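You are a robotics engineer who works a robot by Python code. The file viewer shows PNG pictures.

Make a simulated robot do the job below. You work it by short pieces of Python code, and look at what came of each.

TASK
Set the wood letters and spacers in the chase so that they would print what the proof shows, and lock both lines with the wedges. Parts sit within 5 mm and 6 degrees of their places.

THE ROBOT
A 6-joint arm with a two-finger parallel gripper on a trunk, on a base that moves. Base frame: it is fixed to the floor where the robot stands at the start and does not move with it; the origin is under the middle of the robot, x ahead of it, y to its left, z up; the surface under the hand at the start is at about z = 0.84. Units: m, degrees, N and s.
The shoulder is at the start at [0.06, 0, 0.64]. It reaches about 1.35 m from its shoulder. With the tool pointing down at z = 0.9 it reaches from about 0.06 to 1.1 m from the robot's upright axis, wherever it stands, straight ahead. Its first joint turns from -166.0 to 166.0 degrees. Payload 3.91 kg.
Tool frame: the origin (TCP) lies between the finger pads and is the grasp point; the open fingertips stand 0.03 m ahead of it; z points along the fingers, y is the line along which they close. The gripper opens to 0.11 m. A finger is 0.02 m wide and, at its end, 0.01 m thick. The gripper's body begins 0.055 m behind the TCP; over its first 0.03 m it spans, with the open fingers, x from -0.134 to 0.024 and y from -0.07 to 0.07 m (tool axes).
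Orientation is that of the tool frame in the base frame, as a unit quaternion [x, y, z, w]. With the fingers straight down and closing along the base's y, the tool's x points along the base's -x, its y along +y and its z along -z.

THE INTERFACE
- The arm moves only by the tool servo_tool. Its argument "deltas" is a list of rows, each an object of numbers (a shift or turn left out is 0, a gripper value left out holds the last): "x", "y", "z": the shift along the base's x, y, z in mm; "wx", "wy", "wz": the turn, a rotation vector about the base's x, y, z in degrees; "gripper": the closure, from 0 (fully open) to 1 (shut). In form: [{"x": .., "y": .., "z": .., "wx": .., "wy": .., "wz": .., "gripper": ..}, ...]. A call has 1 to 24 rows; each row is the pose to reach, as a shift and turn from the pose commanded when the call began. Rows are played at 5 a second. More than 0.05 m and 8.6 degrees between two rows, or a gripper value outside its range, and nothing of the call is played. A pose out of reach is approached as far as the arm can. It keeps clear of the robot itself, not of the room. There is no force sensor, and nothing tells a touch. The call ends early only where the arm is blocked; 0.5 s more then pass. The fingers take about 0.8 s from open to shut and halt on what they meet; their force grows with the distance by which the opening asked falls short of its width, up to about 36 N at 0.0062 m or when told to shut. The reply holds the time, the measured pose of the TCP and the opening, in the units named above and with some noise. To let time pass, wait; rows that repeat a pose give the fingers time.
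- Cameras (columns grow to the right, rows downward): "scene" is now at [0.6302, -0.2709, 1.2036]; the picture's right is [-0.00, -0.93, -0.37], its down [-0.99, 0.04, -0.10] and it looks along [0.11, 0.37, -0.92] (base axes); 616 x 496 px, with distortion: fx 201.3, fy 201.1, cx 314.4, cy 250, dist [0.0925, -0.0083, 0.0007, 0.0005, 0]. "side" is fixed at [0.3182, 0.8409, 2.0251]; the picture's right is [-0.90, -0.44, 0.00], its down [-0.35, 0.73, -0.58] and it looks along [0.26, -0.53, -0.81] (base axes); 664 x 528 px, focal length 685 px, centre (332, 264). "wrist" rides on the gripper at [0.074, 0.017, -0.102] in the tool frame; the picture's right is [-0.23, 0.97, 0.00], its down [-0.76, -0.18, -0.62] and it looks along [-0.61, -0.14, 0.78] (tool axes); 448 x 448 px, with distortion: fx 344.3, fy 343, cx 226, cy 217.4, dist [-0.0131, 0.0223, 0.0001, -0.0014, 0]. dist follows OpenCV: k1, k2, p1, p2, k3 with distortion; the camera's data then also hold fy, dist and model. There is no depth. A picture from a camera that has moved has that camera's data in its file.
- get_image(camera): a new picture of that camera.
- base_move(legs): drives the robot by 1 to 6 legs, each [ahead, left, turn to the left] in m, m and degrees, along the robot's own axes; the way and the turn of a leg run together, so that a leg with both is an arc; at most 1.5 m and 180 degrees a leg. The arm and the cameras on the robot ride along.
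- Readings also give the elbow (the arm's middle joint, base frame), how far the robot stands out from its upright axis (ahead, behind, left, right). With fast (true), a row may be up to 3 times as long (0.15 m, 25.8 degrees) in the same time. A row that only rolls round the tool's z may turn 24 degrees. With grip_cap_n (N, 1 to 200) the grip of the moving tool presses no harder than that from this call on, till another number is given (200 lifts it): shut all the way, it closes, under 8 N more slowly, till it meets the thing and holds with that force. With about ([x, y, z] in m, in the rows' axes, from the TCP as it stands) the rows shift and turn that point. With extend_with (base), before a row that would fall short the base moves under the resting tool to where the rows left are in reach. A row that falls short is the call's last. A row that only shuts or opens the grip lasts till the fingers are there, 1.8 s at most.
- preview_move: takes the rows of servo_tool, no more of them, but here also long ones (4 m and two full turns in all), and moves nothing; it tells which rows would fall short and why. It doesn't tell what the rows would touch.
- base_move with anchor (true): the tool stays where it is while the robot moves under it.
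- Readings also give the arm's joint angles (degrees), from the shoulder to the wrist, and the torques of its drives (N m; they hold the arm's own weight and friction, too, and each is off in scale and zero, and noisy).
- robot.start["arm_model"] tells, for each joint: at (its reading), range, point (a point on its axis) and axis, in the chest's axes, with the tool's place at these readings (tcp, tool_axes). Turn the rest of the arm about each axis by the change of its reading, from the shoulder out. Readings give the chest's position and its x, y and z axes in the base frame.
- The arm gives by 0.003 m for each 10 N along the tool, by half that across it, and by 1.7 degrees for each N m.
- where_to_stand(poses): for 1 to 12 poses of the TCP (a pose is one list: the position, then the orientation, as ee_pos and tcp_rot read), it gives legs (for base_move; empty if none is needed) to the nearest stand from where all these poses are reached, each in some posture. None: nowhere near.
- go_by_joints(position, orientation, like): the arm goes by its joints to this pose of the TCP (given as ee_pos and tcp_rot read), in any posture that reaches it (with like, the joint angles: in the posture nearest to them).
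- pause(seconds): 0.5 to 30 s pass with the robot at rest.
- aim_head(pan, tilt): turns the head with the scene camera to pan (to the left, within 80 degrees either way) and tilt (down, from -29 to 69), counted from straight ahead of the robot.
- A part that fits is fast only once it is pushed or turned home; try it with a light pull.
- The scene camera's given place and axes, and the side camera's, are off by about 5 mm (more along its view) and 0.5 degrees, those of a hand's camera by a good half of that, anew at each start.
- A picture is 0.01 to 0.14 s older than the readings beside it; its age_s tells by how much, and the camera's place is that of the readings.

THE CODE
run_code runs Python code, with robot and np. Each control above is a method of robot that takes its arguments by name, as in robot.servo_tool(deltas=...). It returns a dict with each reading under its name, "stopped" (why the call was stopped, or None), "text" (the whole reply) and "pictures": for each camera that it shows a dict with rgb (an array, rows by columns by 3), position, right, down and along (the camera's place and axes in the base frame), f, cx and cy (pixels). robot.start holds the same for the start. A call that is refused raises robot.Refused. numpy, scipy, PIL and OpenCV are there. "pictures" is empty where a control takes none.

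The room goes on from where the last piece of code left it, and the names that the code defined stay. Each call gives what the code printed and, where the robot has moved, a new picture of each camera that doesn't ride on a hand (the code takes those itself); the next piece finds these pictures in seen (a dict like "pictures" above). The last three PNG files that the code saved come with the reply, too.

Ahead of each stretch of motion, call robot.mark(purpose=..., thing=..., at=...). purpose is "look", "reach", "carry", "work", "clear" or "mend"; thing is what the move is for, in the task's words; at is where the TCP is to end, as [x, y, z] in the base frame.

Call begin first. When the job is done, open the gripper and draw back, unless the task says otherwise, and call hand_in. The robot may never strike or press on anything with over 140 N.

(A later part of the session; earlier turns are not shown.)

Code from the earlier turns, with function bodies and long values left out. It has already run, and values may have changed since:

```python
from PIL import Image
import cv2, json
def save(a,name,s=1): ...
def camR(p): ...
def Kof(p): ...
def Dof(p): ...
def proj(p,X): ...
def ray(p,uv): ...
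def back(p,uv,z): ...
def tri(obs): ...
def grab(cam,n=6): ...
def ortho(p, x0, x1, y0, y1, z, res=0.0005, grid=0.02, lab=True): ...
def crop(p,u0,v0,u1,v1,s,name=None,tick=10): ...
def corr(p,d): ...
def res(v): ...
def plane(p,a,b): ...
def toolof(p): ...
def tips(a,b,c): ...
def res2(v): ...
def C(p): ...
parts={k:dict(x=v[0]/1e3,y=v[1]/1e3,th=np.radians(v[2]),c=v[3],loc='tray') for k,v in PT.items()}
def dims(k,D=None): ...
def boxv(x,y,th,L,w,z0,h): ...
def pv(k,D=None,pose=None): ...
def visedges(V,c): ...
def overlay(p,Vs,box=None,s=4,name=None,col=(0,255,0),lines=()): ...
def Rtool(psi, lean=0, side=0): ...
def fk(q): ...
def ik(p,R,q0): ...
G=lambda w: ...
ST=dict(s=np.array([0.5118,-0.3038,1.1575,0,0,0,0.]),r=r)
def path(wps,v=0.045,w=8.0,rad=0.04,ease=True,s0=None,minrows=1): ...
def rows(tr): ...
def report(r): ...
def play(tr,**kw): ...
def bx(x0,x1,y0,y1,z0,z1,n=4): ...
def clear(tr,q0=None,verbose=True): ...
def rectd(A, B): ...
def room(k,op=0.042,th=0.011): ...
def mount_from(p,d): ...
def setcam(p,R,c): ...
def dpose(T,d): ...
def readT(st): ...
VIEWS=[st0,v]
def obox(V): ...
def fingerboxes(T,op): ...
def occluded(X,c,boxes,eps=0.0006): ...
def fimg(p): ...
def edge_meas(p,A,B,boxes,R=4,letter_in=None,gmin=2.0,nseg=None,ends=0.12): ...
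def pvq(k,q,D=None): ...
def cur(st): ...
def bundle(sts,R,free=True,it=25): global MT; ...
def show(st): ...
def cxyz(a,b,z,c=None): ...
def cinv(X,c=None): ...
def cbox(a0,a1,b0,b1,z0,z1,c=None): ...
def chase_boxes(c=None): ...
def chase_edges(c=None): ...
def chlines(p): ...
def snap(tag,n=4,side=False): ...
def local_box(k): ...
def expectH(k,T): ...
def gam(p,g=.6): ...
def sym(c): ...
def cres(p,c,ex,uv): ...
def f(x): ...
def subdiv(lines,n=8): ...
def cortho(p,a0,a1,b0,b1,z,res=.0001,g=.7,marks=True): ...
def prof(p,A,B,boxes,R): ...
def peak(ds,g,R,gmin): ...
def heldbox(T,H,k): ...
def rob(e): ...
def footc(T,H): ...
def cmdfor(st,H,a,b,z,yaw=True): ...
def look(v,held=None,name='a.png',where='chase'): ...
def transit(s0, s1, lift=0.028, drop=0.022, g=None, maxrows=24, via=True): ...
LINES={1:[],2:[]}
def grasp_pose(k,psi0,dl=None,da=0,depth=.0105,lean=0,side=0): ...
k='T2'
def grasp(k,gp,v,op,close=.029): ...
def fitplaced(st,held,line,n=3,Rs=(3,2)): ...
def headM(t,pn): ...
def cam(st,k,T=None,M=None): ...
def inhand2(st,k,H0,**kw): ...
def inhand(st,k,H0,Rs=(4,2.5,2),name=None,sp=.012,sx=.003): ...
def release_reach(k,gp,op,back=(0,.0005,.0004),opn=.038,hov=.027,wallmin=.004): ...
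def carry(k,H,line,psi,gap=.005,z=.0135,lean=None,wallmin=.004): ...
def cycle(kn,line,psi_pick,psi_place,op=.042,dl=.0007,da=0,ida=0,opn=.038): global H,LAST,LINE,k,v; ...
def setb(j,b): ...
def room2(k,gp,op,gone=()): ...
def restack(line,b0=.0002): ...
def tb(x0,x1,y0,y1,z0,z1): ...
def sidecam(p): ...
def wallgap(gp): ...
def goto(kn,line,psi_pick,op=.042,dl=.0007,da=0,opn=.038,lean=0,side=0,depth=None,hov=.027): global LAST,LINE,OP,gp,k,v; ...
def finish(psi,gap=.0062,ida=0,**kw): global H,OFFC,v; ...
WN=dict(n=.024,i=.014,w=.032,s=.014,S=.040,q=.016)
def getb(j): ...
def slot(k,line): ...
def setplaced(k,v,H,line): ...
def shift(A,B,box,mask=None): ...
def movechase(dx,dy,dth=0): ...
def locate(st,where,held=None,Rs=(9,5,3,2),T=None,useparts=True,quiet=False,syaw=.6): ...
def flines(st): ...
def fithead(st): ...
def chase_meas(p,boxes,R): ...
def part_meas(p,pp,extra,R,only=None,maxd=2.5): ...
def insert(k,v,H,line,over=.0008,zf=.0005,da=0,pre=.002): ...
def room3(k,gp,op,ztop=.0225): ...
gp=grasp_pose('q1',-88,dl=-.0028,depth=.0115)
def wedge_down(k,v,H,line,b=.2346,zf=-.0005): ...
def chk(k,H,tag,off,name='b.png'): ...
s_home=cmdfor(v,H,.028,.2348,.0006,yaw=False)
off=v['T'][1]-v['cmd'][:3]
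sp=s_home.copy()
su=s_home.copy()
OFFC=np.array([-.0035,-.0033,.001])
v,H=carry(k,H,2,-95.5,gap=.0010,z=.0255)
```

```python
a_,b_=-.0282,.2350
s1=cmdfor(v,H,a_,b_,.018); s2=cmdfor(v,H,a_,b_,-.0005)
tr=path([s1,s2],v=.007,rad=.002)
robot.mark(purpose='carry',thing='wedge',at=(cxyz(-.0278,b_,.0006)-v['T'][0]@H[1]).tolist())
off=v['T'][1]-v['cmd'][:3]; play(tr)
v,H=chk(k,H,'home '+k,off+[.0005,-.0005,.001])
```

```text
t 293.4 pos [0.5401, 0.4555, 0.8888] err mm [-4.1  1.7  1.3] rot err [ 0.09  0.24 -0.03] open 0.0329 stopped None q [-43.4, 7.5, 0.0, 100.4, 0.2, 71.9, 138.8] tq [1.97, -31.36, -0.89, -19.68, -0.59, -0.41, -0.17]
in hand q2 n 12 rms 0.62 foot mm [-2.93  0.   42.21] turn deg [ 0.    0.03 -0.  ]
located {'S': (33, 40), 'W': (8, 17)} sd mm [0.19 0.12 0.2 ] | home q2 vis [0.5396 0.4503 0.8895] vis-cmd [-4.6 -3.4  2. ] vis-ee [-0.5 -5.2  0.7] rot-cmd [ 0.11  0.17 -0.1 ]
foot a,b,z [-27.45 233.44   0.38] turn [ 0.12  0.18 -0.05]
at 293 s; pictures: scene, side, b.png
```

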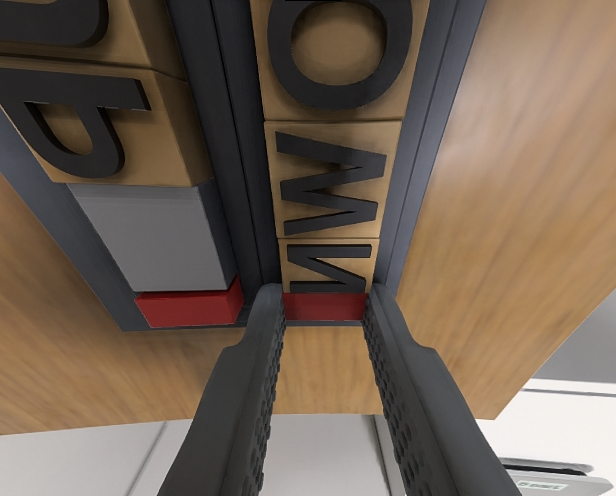

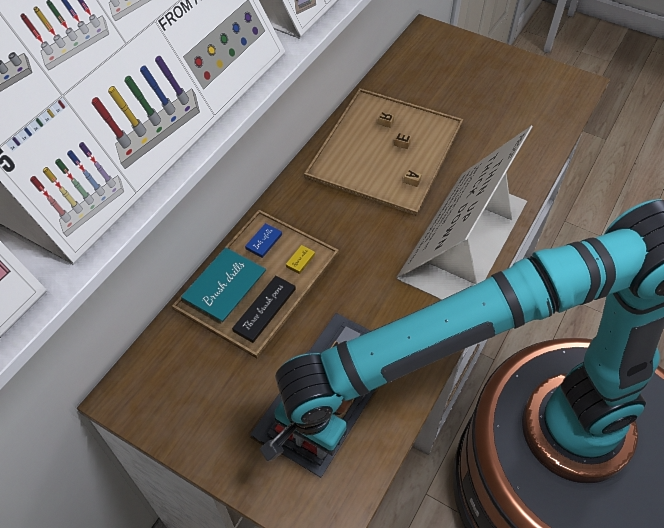

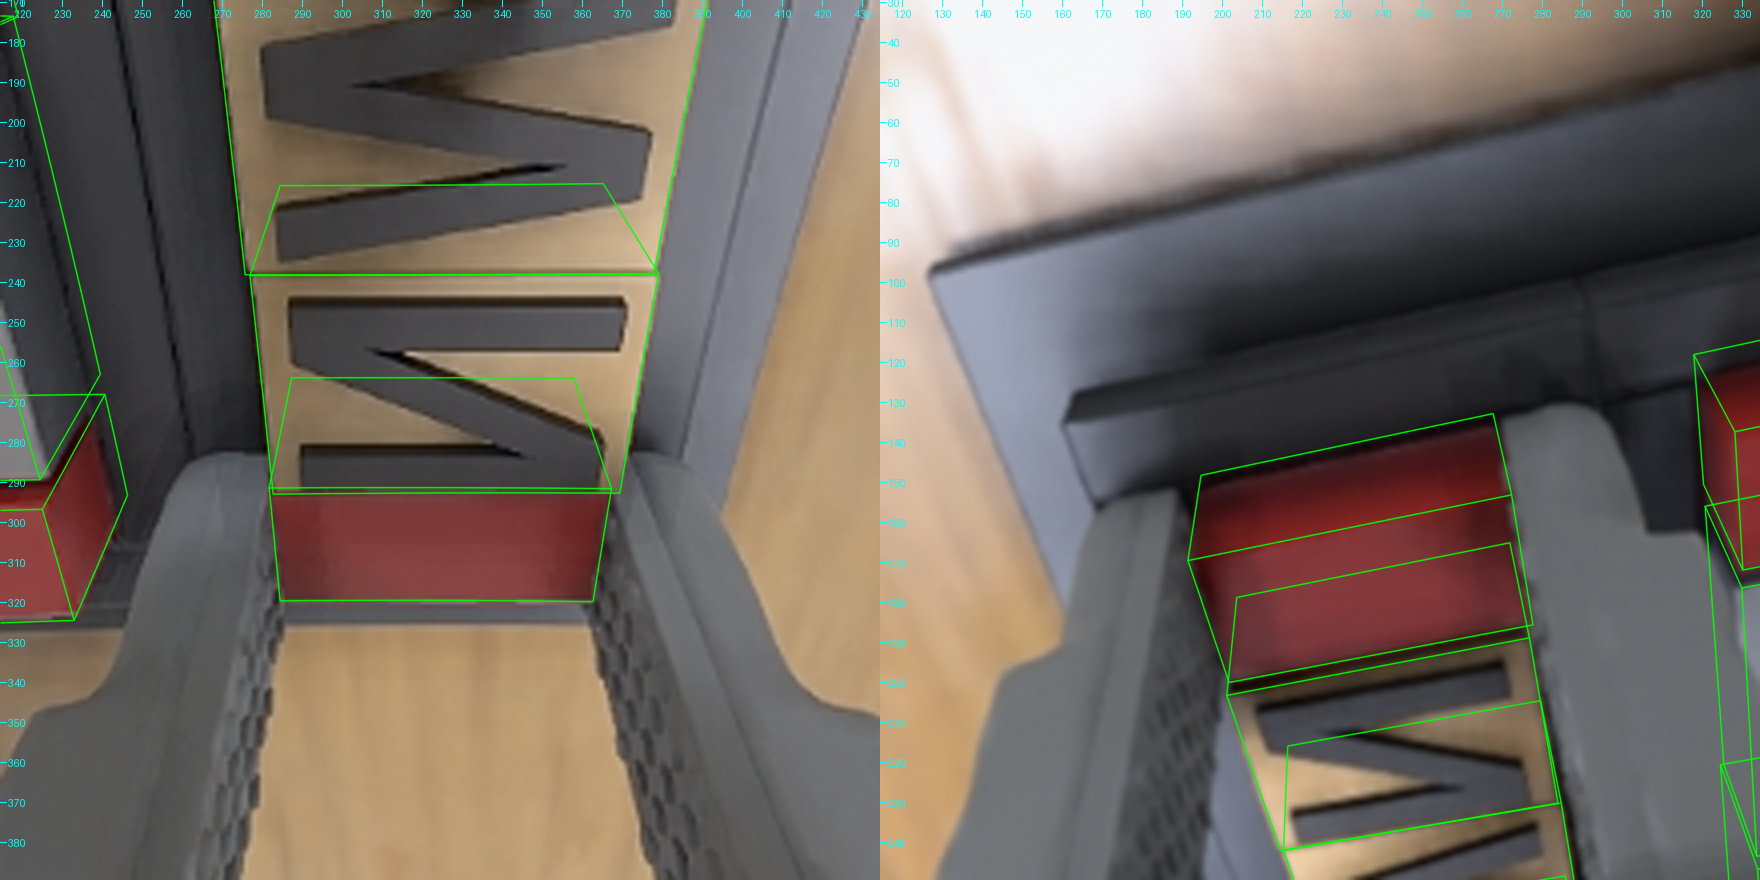

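```python
ETOL=18
off=v['T'][1]-v['cmd'][:3]
s_home=cmdfor(v,H,-.0278,.2348,.0005,yaw=False); sp=s_home.copy(); sp[2]-=.011; su=s_home.copy(); su[2]-=.0008
robot.mark(purpose='work',thing='wedge',at=(cxyz(-.0278,.2348,.0005)-v['T'][0]@H[1]).tolist())
play(np.r_[np.linspace(s_home,sp,4),[sp],[(sp+su)/2,su]])
ETOL=7.5
v,H=chk(k,H,'pressed '+k,off+[0,0,.0008])
```

```text
t 295.1 pos [0.539, 0.4572, 0.8887] err mm [-5.   2.   1.9] rot err [ 0.16 -0.01 -0.11] open 0.0329 stopped None q [-43.6, 7.6, 0.0, 100.4, 0.1, 71.8, 139.0] tq [4.37, -32.0, -0.95, -18.75, -1.25, -0.17, -0.09]
in hand q2 n 12 rms 0.54 foot mm [-2.8  0.  41.8] turn deg [ 0.    0.01 -0.  ]
located {'S': (29, 36), 'W': (6, 15)} sd mm [0.19 0.12 0.21] | pressed q2 vis [0.5393 0.4524 0.8892] vis-cmd [-4.6 -2.8  2.4] vis-ee [ 0.3 -4.8  0.5] rot-cmd [ 0.13 -0.01 -0.15]
foot a,b,z [-27.76 235.63   0.5 ] turn [ 0.15  0.   -0.09]
at 295 s; pictures: scene, side, b.png
```

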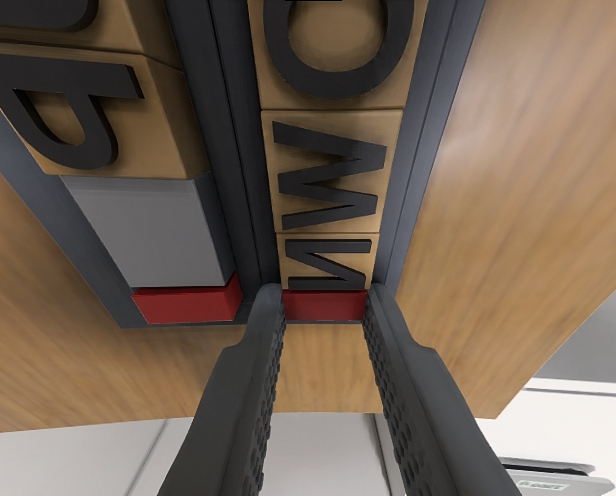

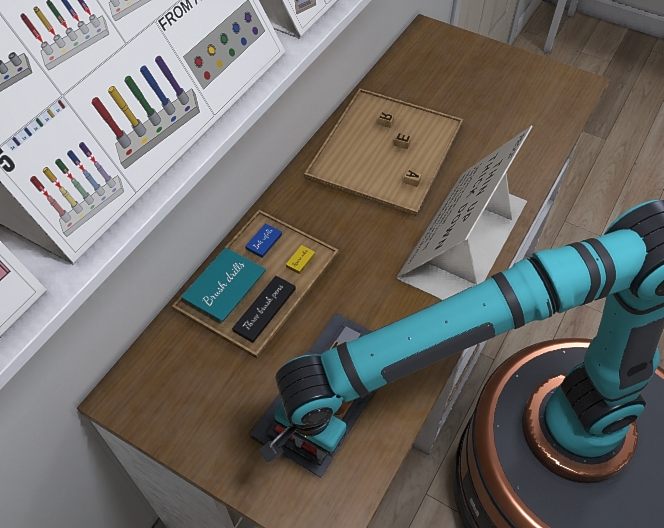

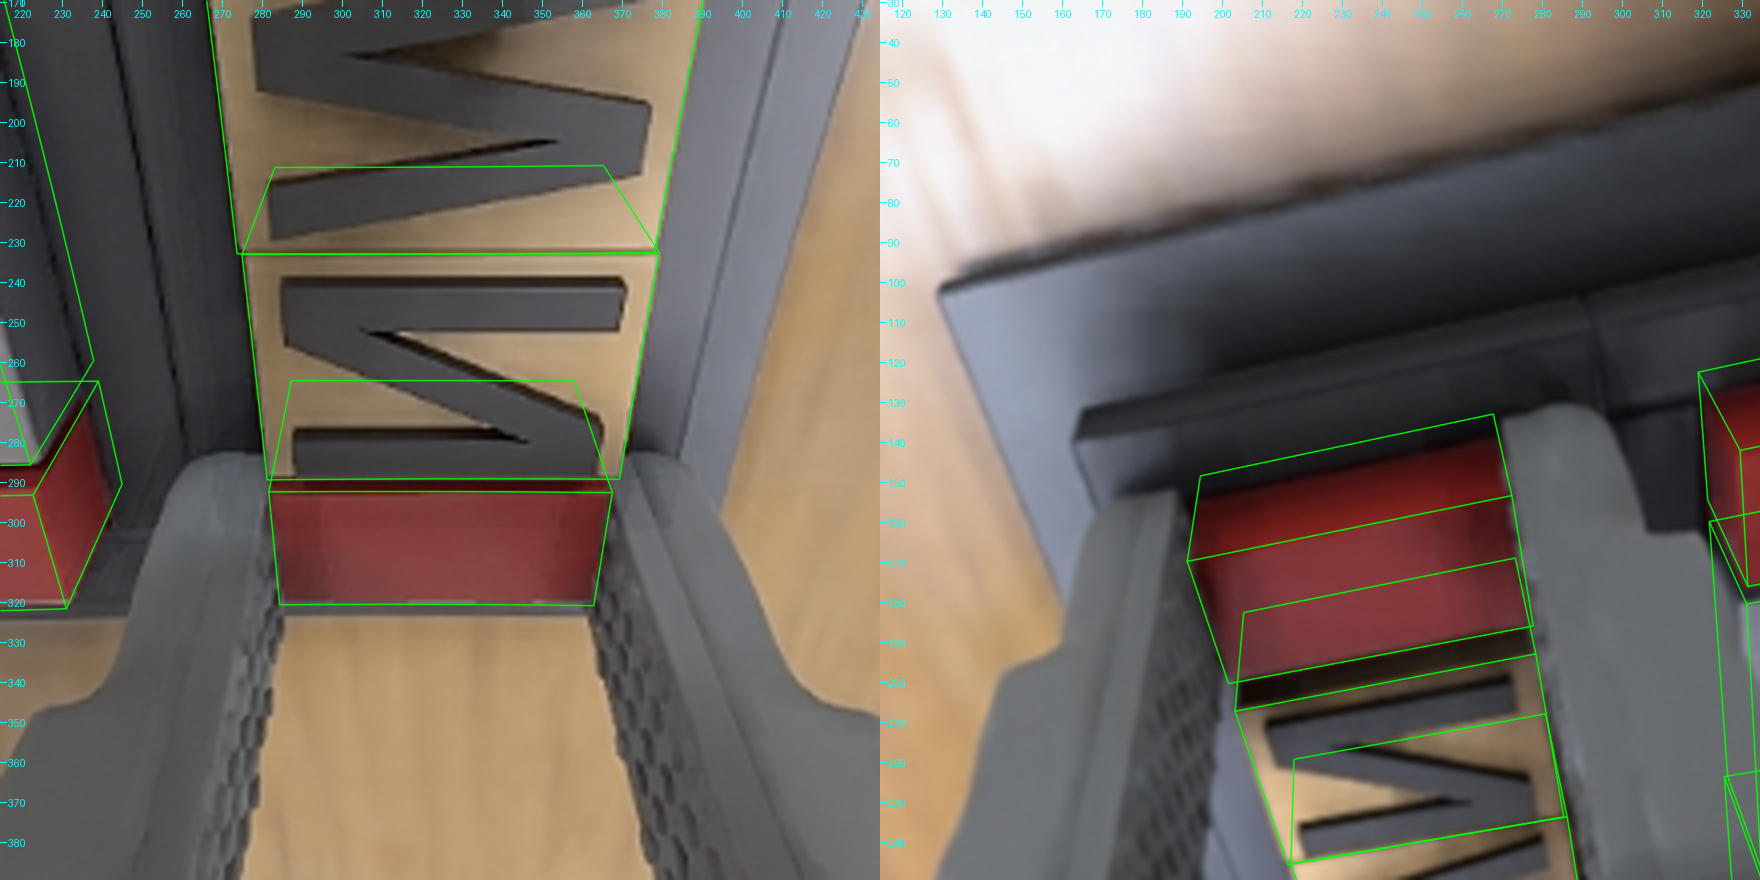

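```python
setplaced(k,v,H,2)
s=ST['s'].copy(); s[:3]+=cxyz(-.0006,0,.0006)-cxyz(0,0,0); s[6]=G(.041)
a=s.copy(); a[2]+=.05
e=s.copy(); e[:3]=cxyz(-.005,.195,0); e[2]=1.0; e[6]=G(.09)
tr=path([a,e],v=.04,rad=.03,s0=s)
tr[:,6]=np.where(tr[:,2]<s[2]+.035,G(.041),tr[:,6])
o,qs=clear(tr); print(fk(qs[-1])[2][5], e)
assert min(x for n,x in o.items() if n!='low')>.03
robot.mark(purpose='clear',thing='wedge',at=e[:3].tolist())
r=play([s,s]); assert r['opening']>.037
play(tr)
v=snap('final',n=8,side=True); locate(v,'chase',T=(Rtool(*v['cmd'][3:6]),v['cmd'][:3]+OFFC))
Image.fromarray(cortho(cam(v,'S'),-.075,.09,-.025,.27,.0215,res=.0002)).save('a.png')
overlay(gam(cam(v,'S'),.7),[pv(j) for j in parts if parts[j]['loc']=='chase'],(190,0,440,300),4,name='b.png');
```

```text
line 2 [('T1', np.float64(11.8)), ('H2', np.float64(35.6)), ('I2', np.float64(54.2)), ('C', np.float64(72.9)), ('K', np.float64(96.6)), ('n2', np.float64(115.3)), ('D', np.float64(134.0)), ('O', np.float64(157.7)), ('W', np.float64(185.3)), ('N2', np.float64(213.0)), ('q2', np.float64(235.6))]
5 rows {'wall body': 0.328, 'card hand': 0.253, 'low': 0.033, 'wall head': 0.352, 'wall cam': 0.352, 'wall neck': 0.348, 'wall fing': 0.345, 'card fing': 0.352, 'card arm': 0.209, 'wall wrist': 0.327} j7 135.0 139.0 j5 0.0 0.0 j6 74.0 83.0
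[0.5579 0.4071 1.205 ] [  0.5579   0.4071   1.     -95.4029   0.       0.       0.1818]
t 295.9 pos [0.5398, 0.4559, 0.8879] err mm [-3.6  0.7  0.5] rot err [ 0.16 -0.01 -0.11] open 0.0409 stopped None q [-43.6, 7.5, 0.0, 100.5, 0.1, 71.7, 139.0] tq [0.39, -32.98, -0.81, -20.18, -0.19, 0.27, -0.15]
t 297.3 pos [0.5554, 0.4082, 1.0027] err mm [-2.5  1.1  2.7] rot err [ 0.18  0.32 -0.11] open 0.0903 stopped None q [-39.5, 4.1, 0.0, 92.6, 0.2, 83.1, 134.9] tq [0.29, -28.74, -0.64, -20.5, -0.16, 0.11, -0.07]
located {'S': (97, 100), 'W': (68, 75)} sd mm [0.44 0.45 0.35] | final vis [0.554  0.4049 1.0009] vis-cmd [-3.9 -2.2  0.9] vis-ee [-1.4 -3.3 -1.8] rot-cmd [-0.05  0.2  -0.05]
at 297 s; pictures: scene, side, a.png, b.png
```

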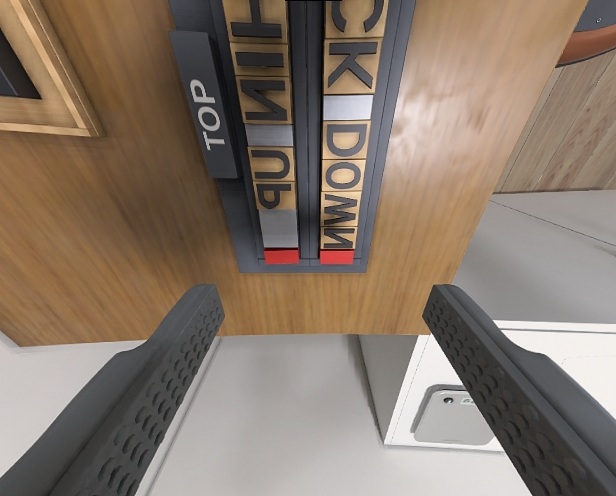

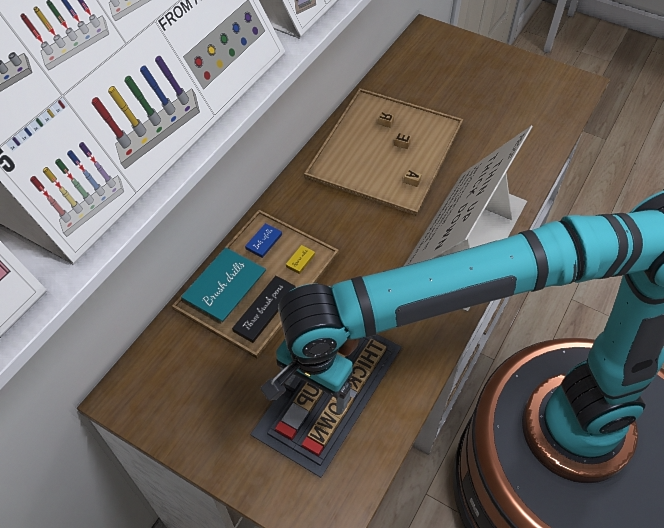

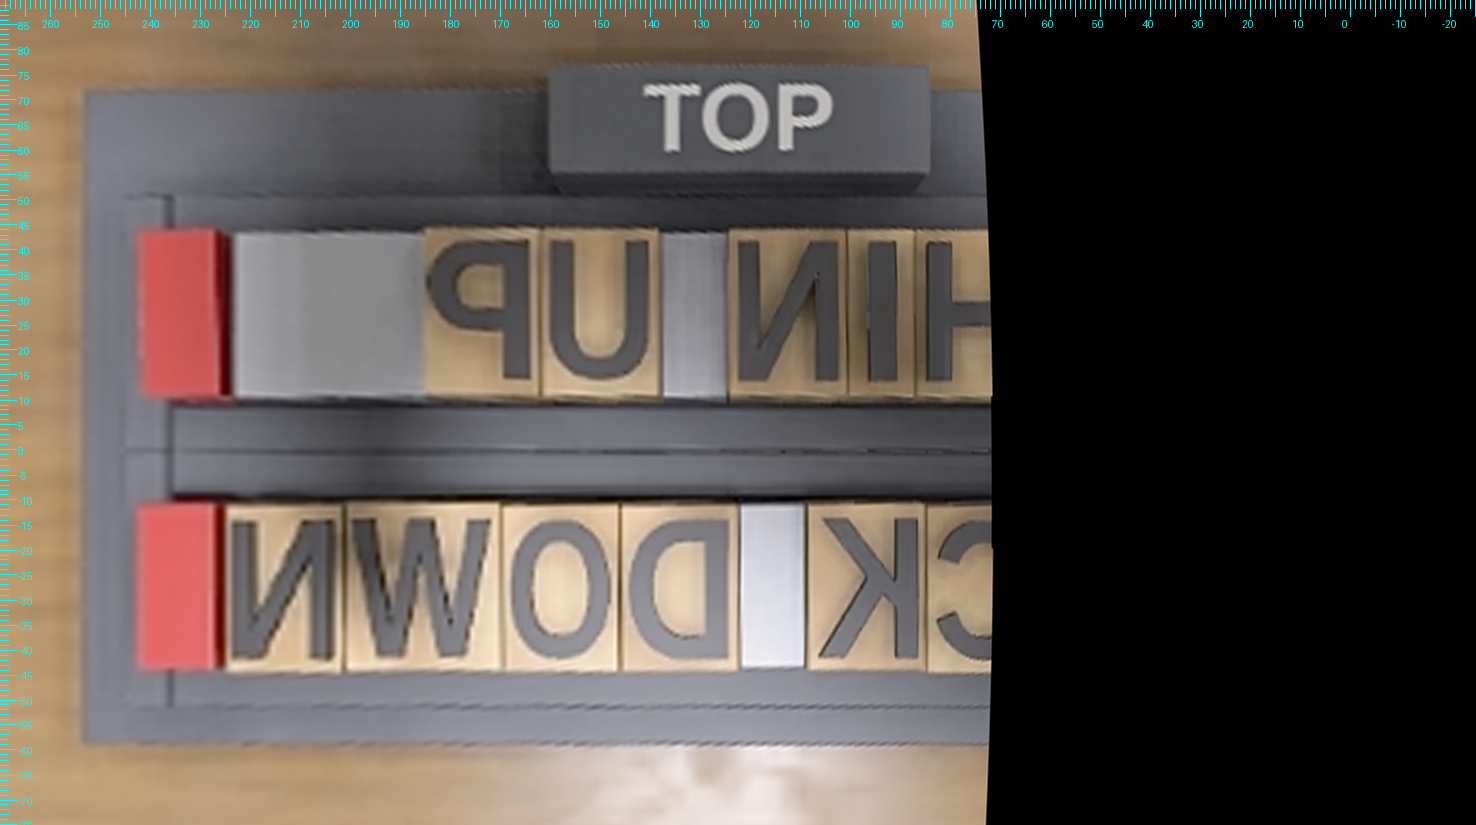

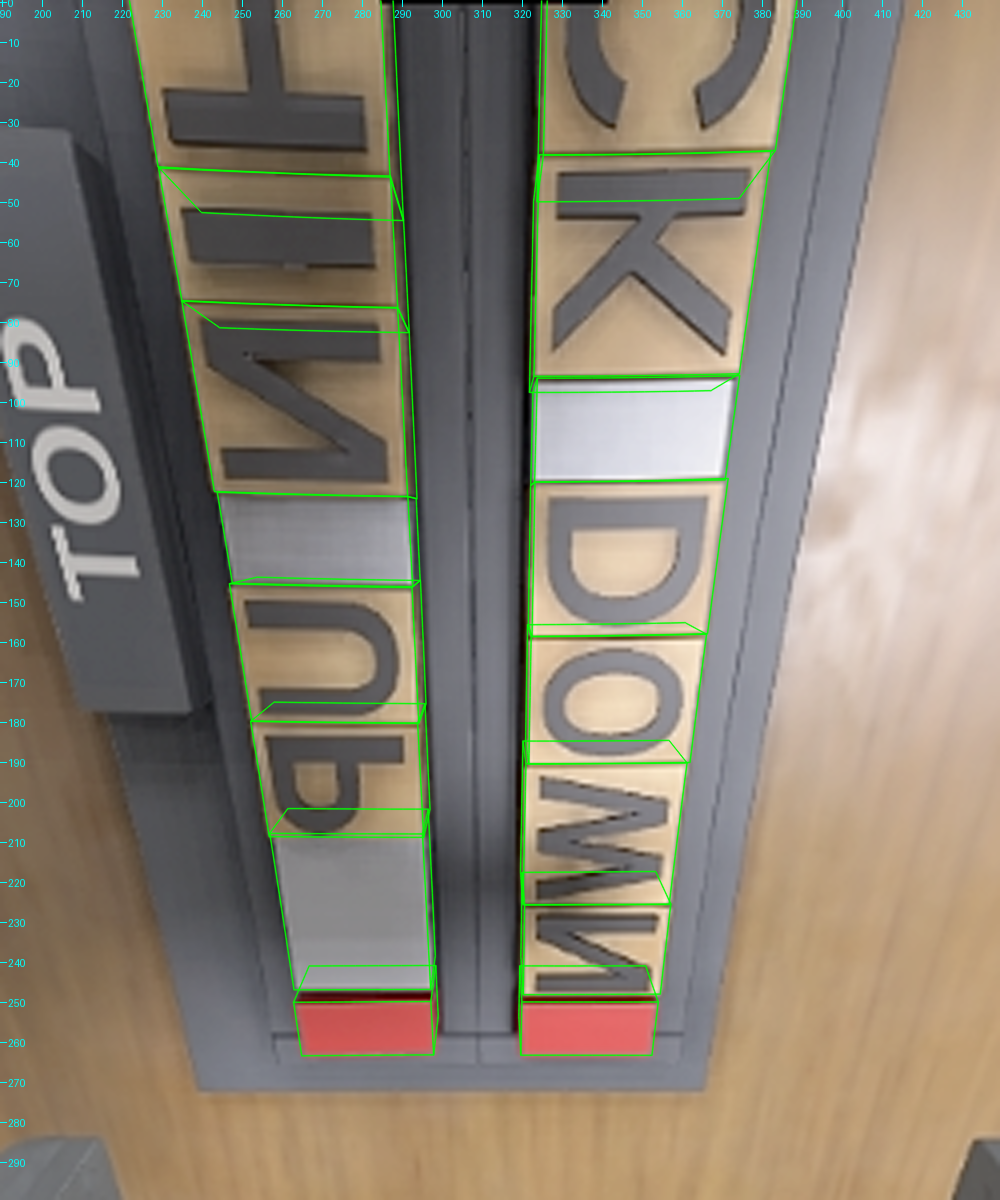

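```python
w_=cortho(cam(v,'W'),-.075,.09,-.025,.27,.0215,res=.0002,g=.9)
s_=cortho(cam(v,'S'),-.075,.09,-.025,.27,.0215,res=.0002)
m=w_.copy(); m[:,:900]=s_[:,:900]
Image.fromarray(np.vstack([m,m[:,::-1]])[::1]).save('a.png')
overlay(gam(cam(v,'W'),.9),[pv(j) for j in parts if parts[j]['loc']=='chase'],(60,100,400,448),3,name='b.png')
for l in(1,2):
    e=0; out=[]
    for j in LINES[l]:
        w=WN[parts[j]['c']]; out.append((j,round(float(getb(j)-(e+w/2))*1e3,1))); e+=w
    print(l,out,round(e*1e3,1))
p0=robot.start['pictures']['side']['rgb']
Image.fromarray(cv2.resize(np.hstack([p0[60:500,150:560],v['D']['rgb'][60:500,150:560]]),None,fx=2,fy=2,interpolation=cv2.INTER_CUBIC)).save('c.png')
```

```text
1 [('w2', -0.2), ('T2', -0.7), ('H1', -0.9), ('I1', -1.3), ('N1', -1.6), ('n1', -1.9), ('U', -2.2), ('P', -2.5), ('w1', -3.0), ('q1', -0.5)] 244.0
2 [('T1', -0.2), ('H2', -0.4), ('I2', -0.8), ('C', -1.1), ('K', -1.4), ('n2', -1.7), ('D', -2.0), ('O', -2.3), ('W', -2.7), ('N2', -3.0), ('q2', -0.4)] 244.0
at 297 s; pictures: a.png, b.png, c.png
```

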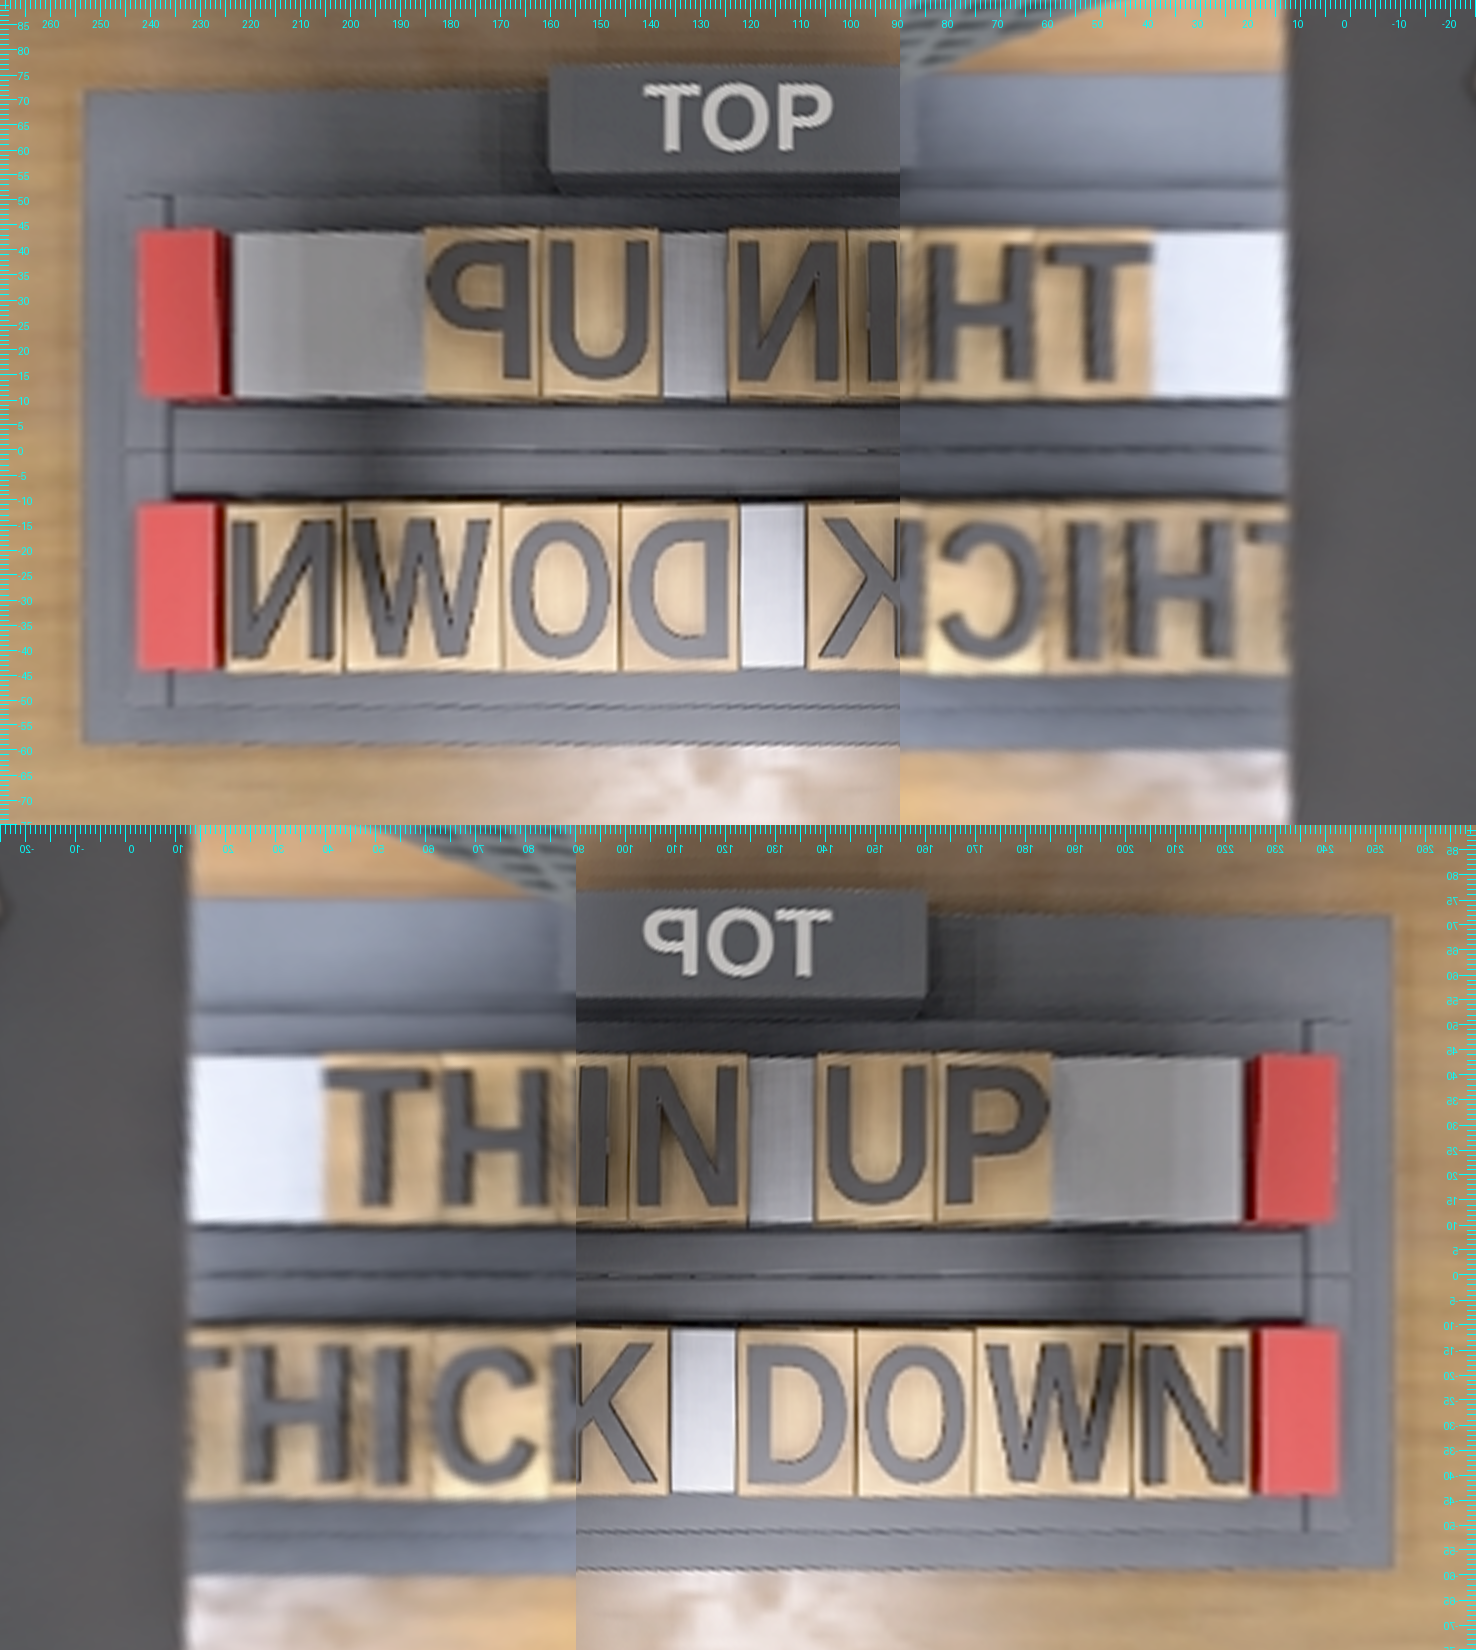

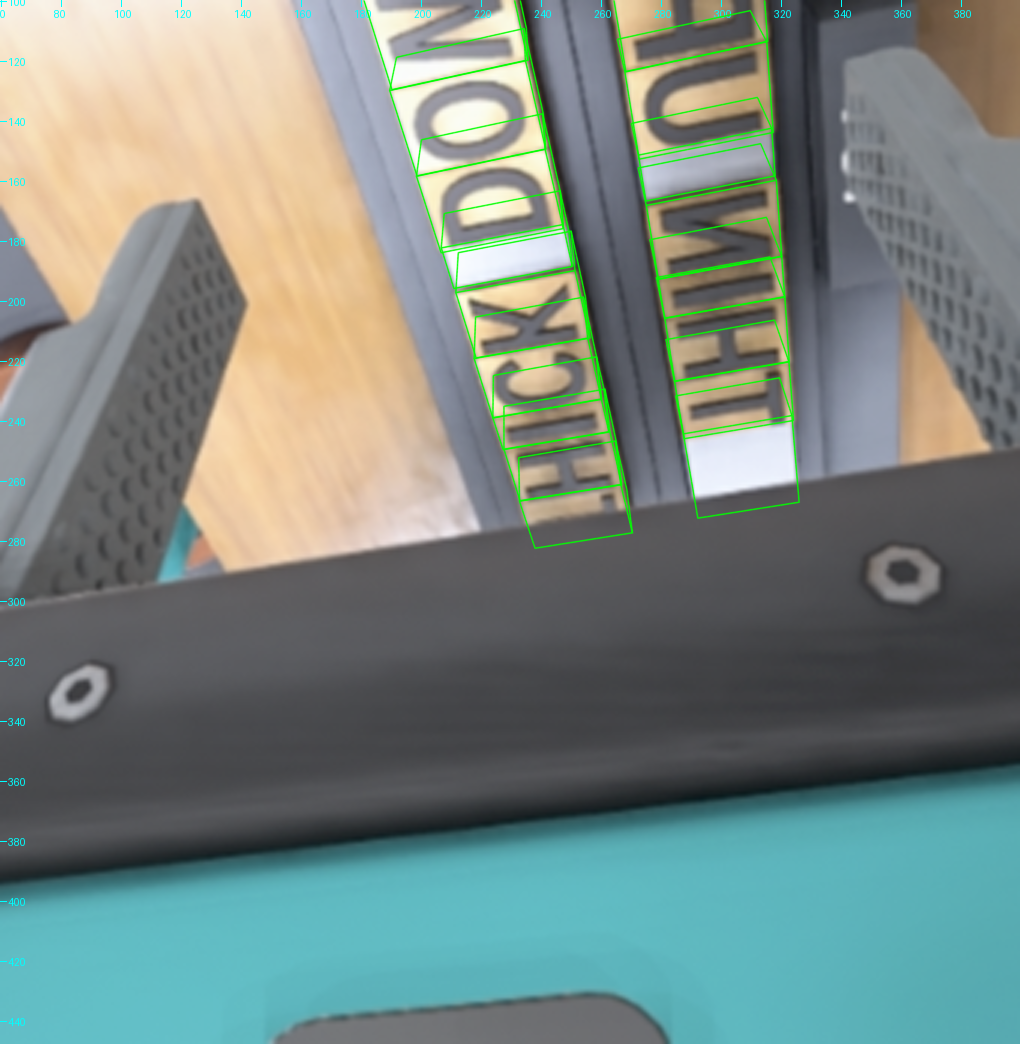

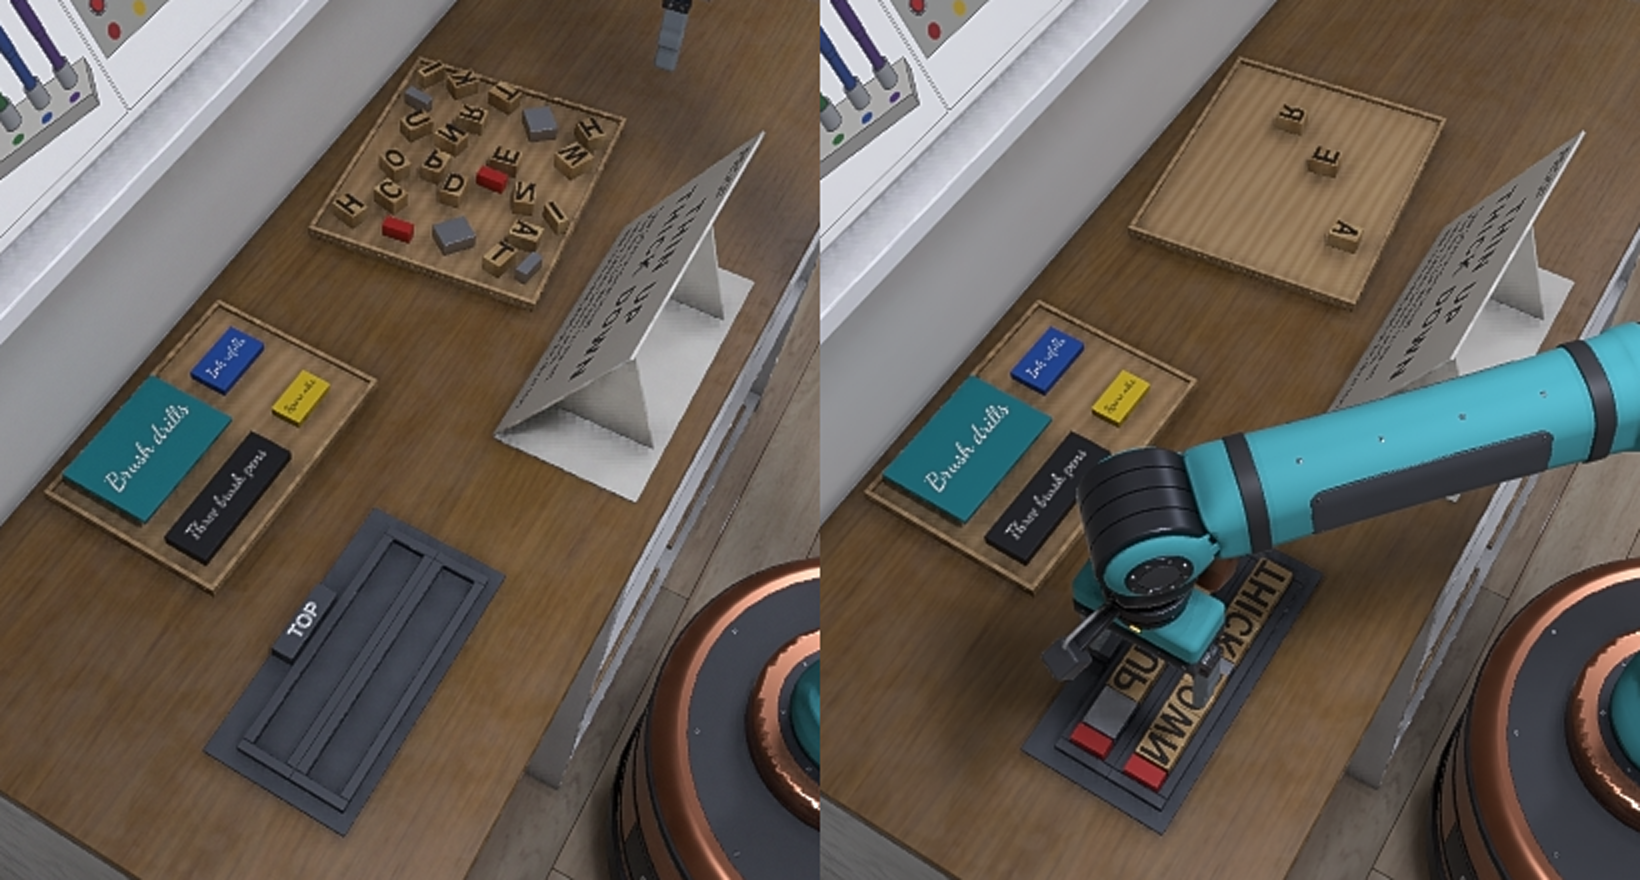

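Request:
hand_in()

```text
Handed in.
```

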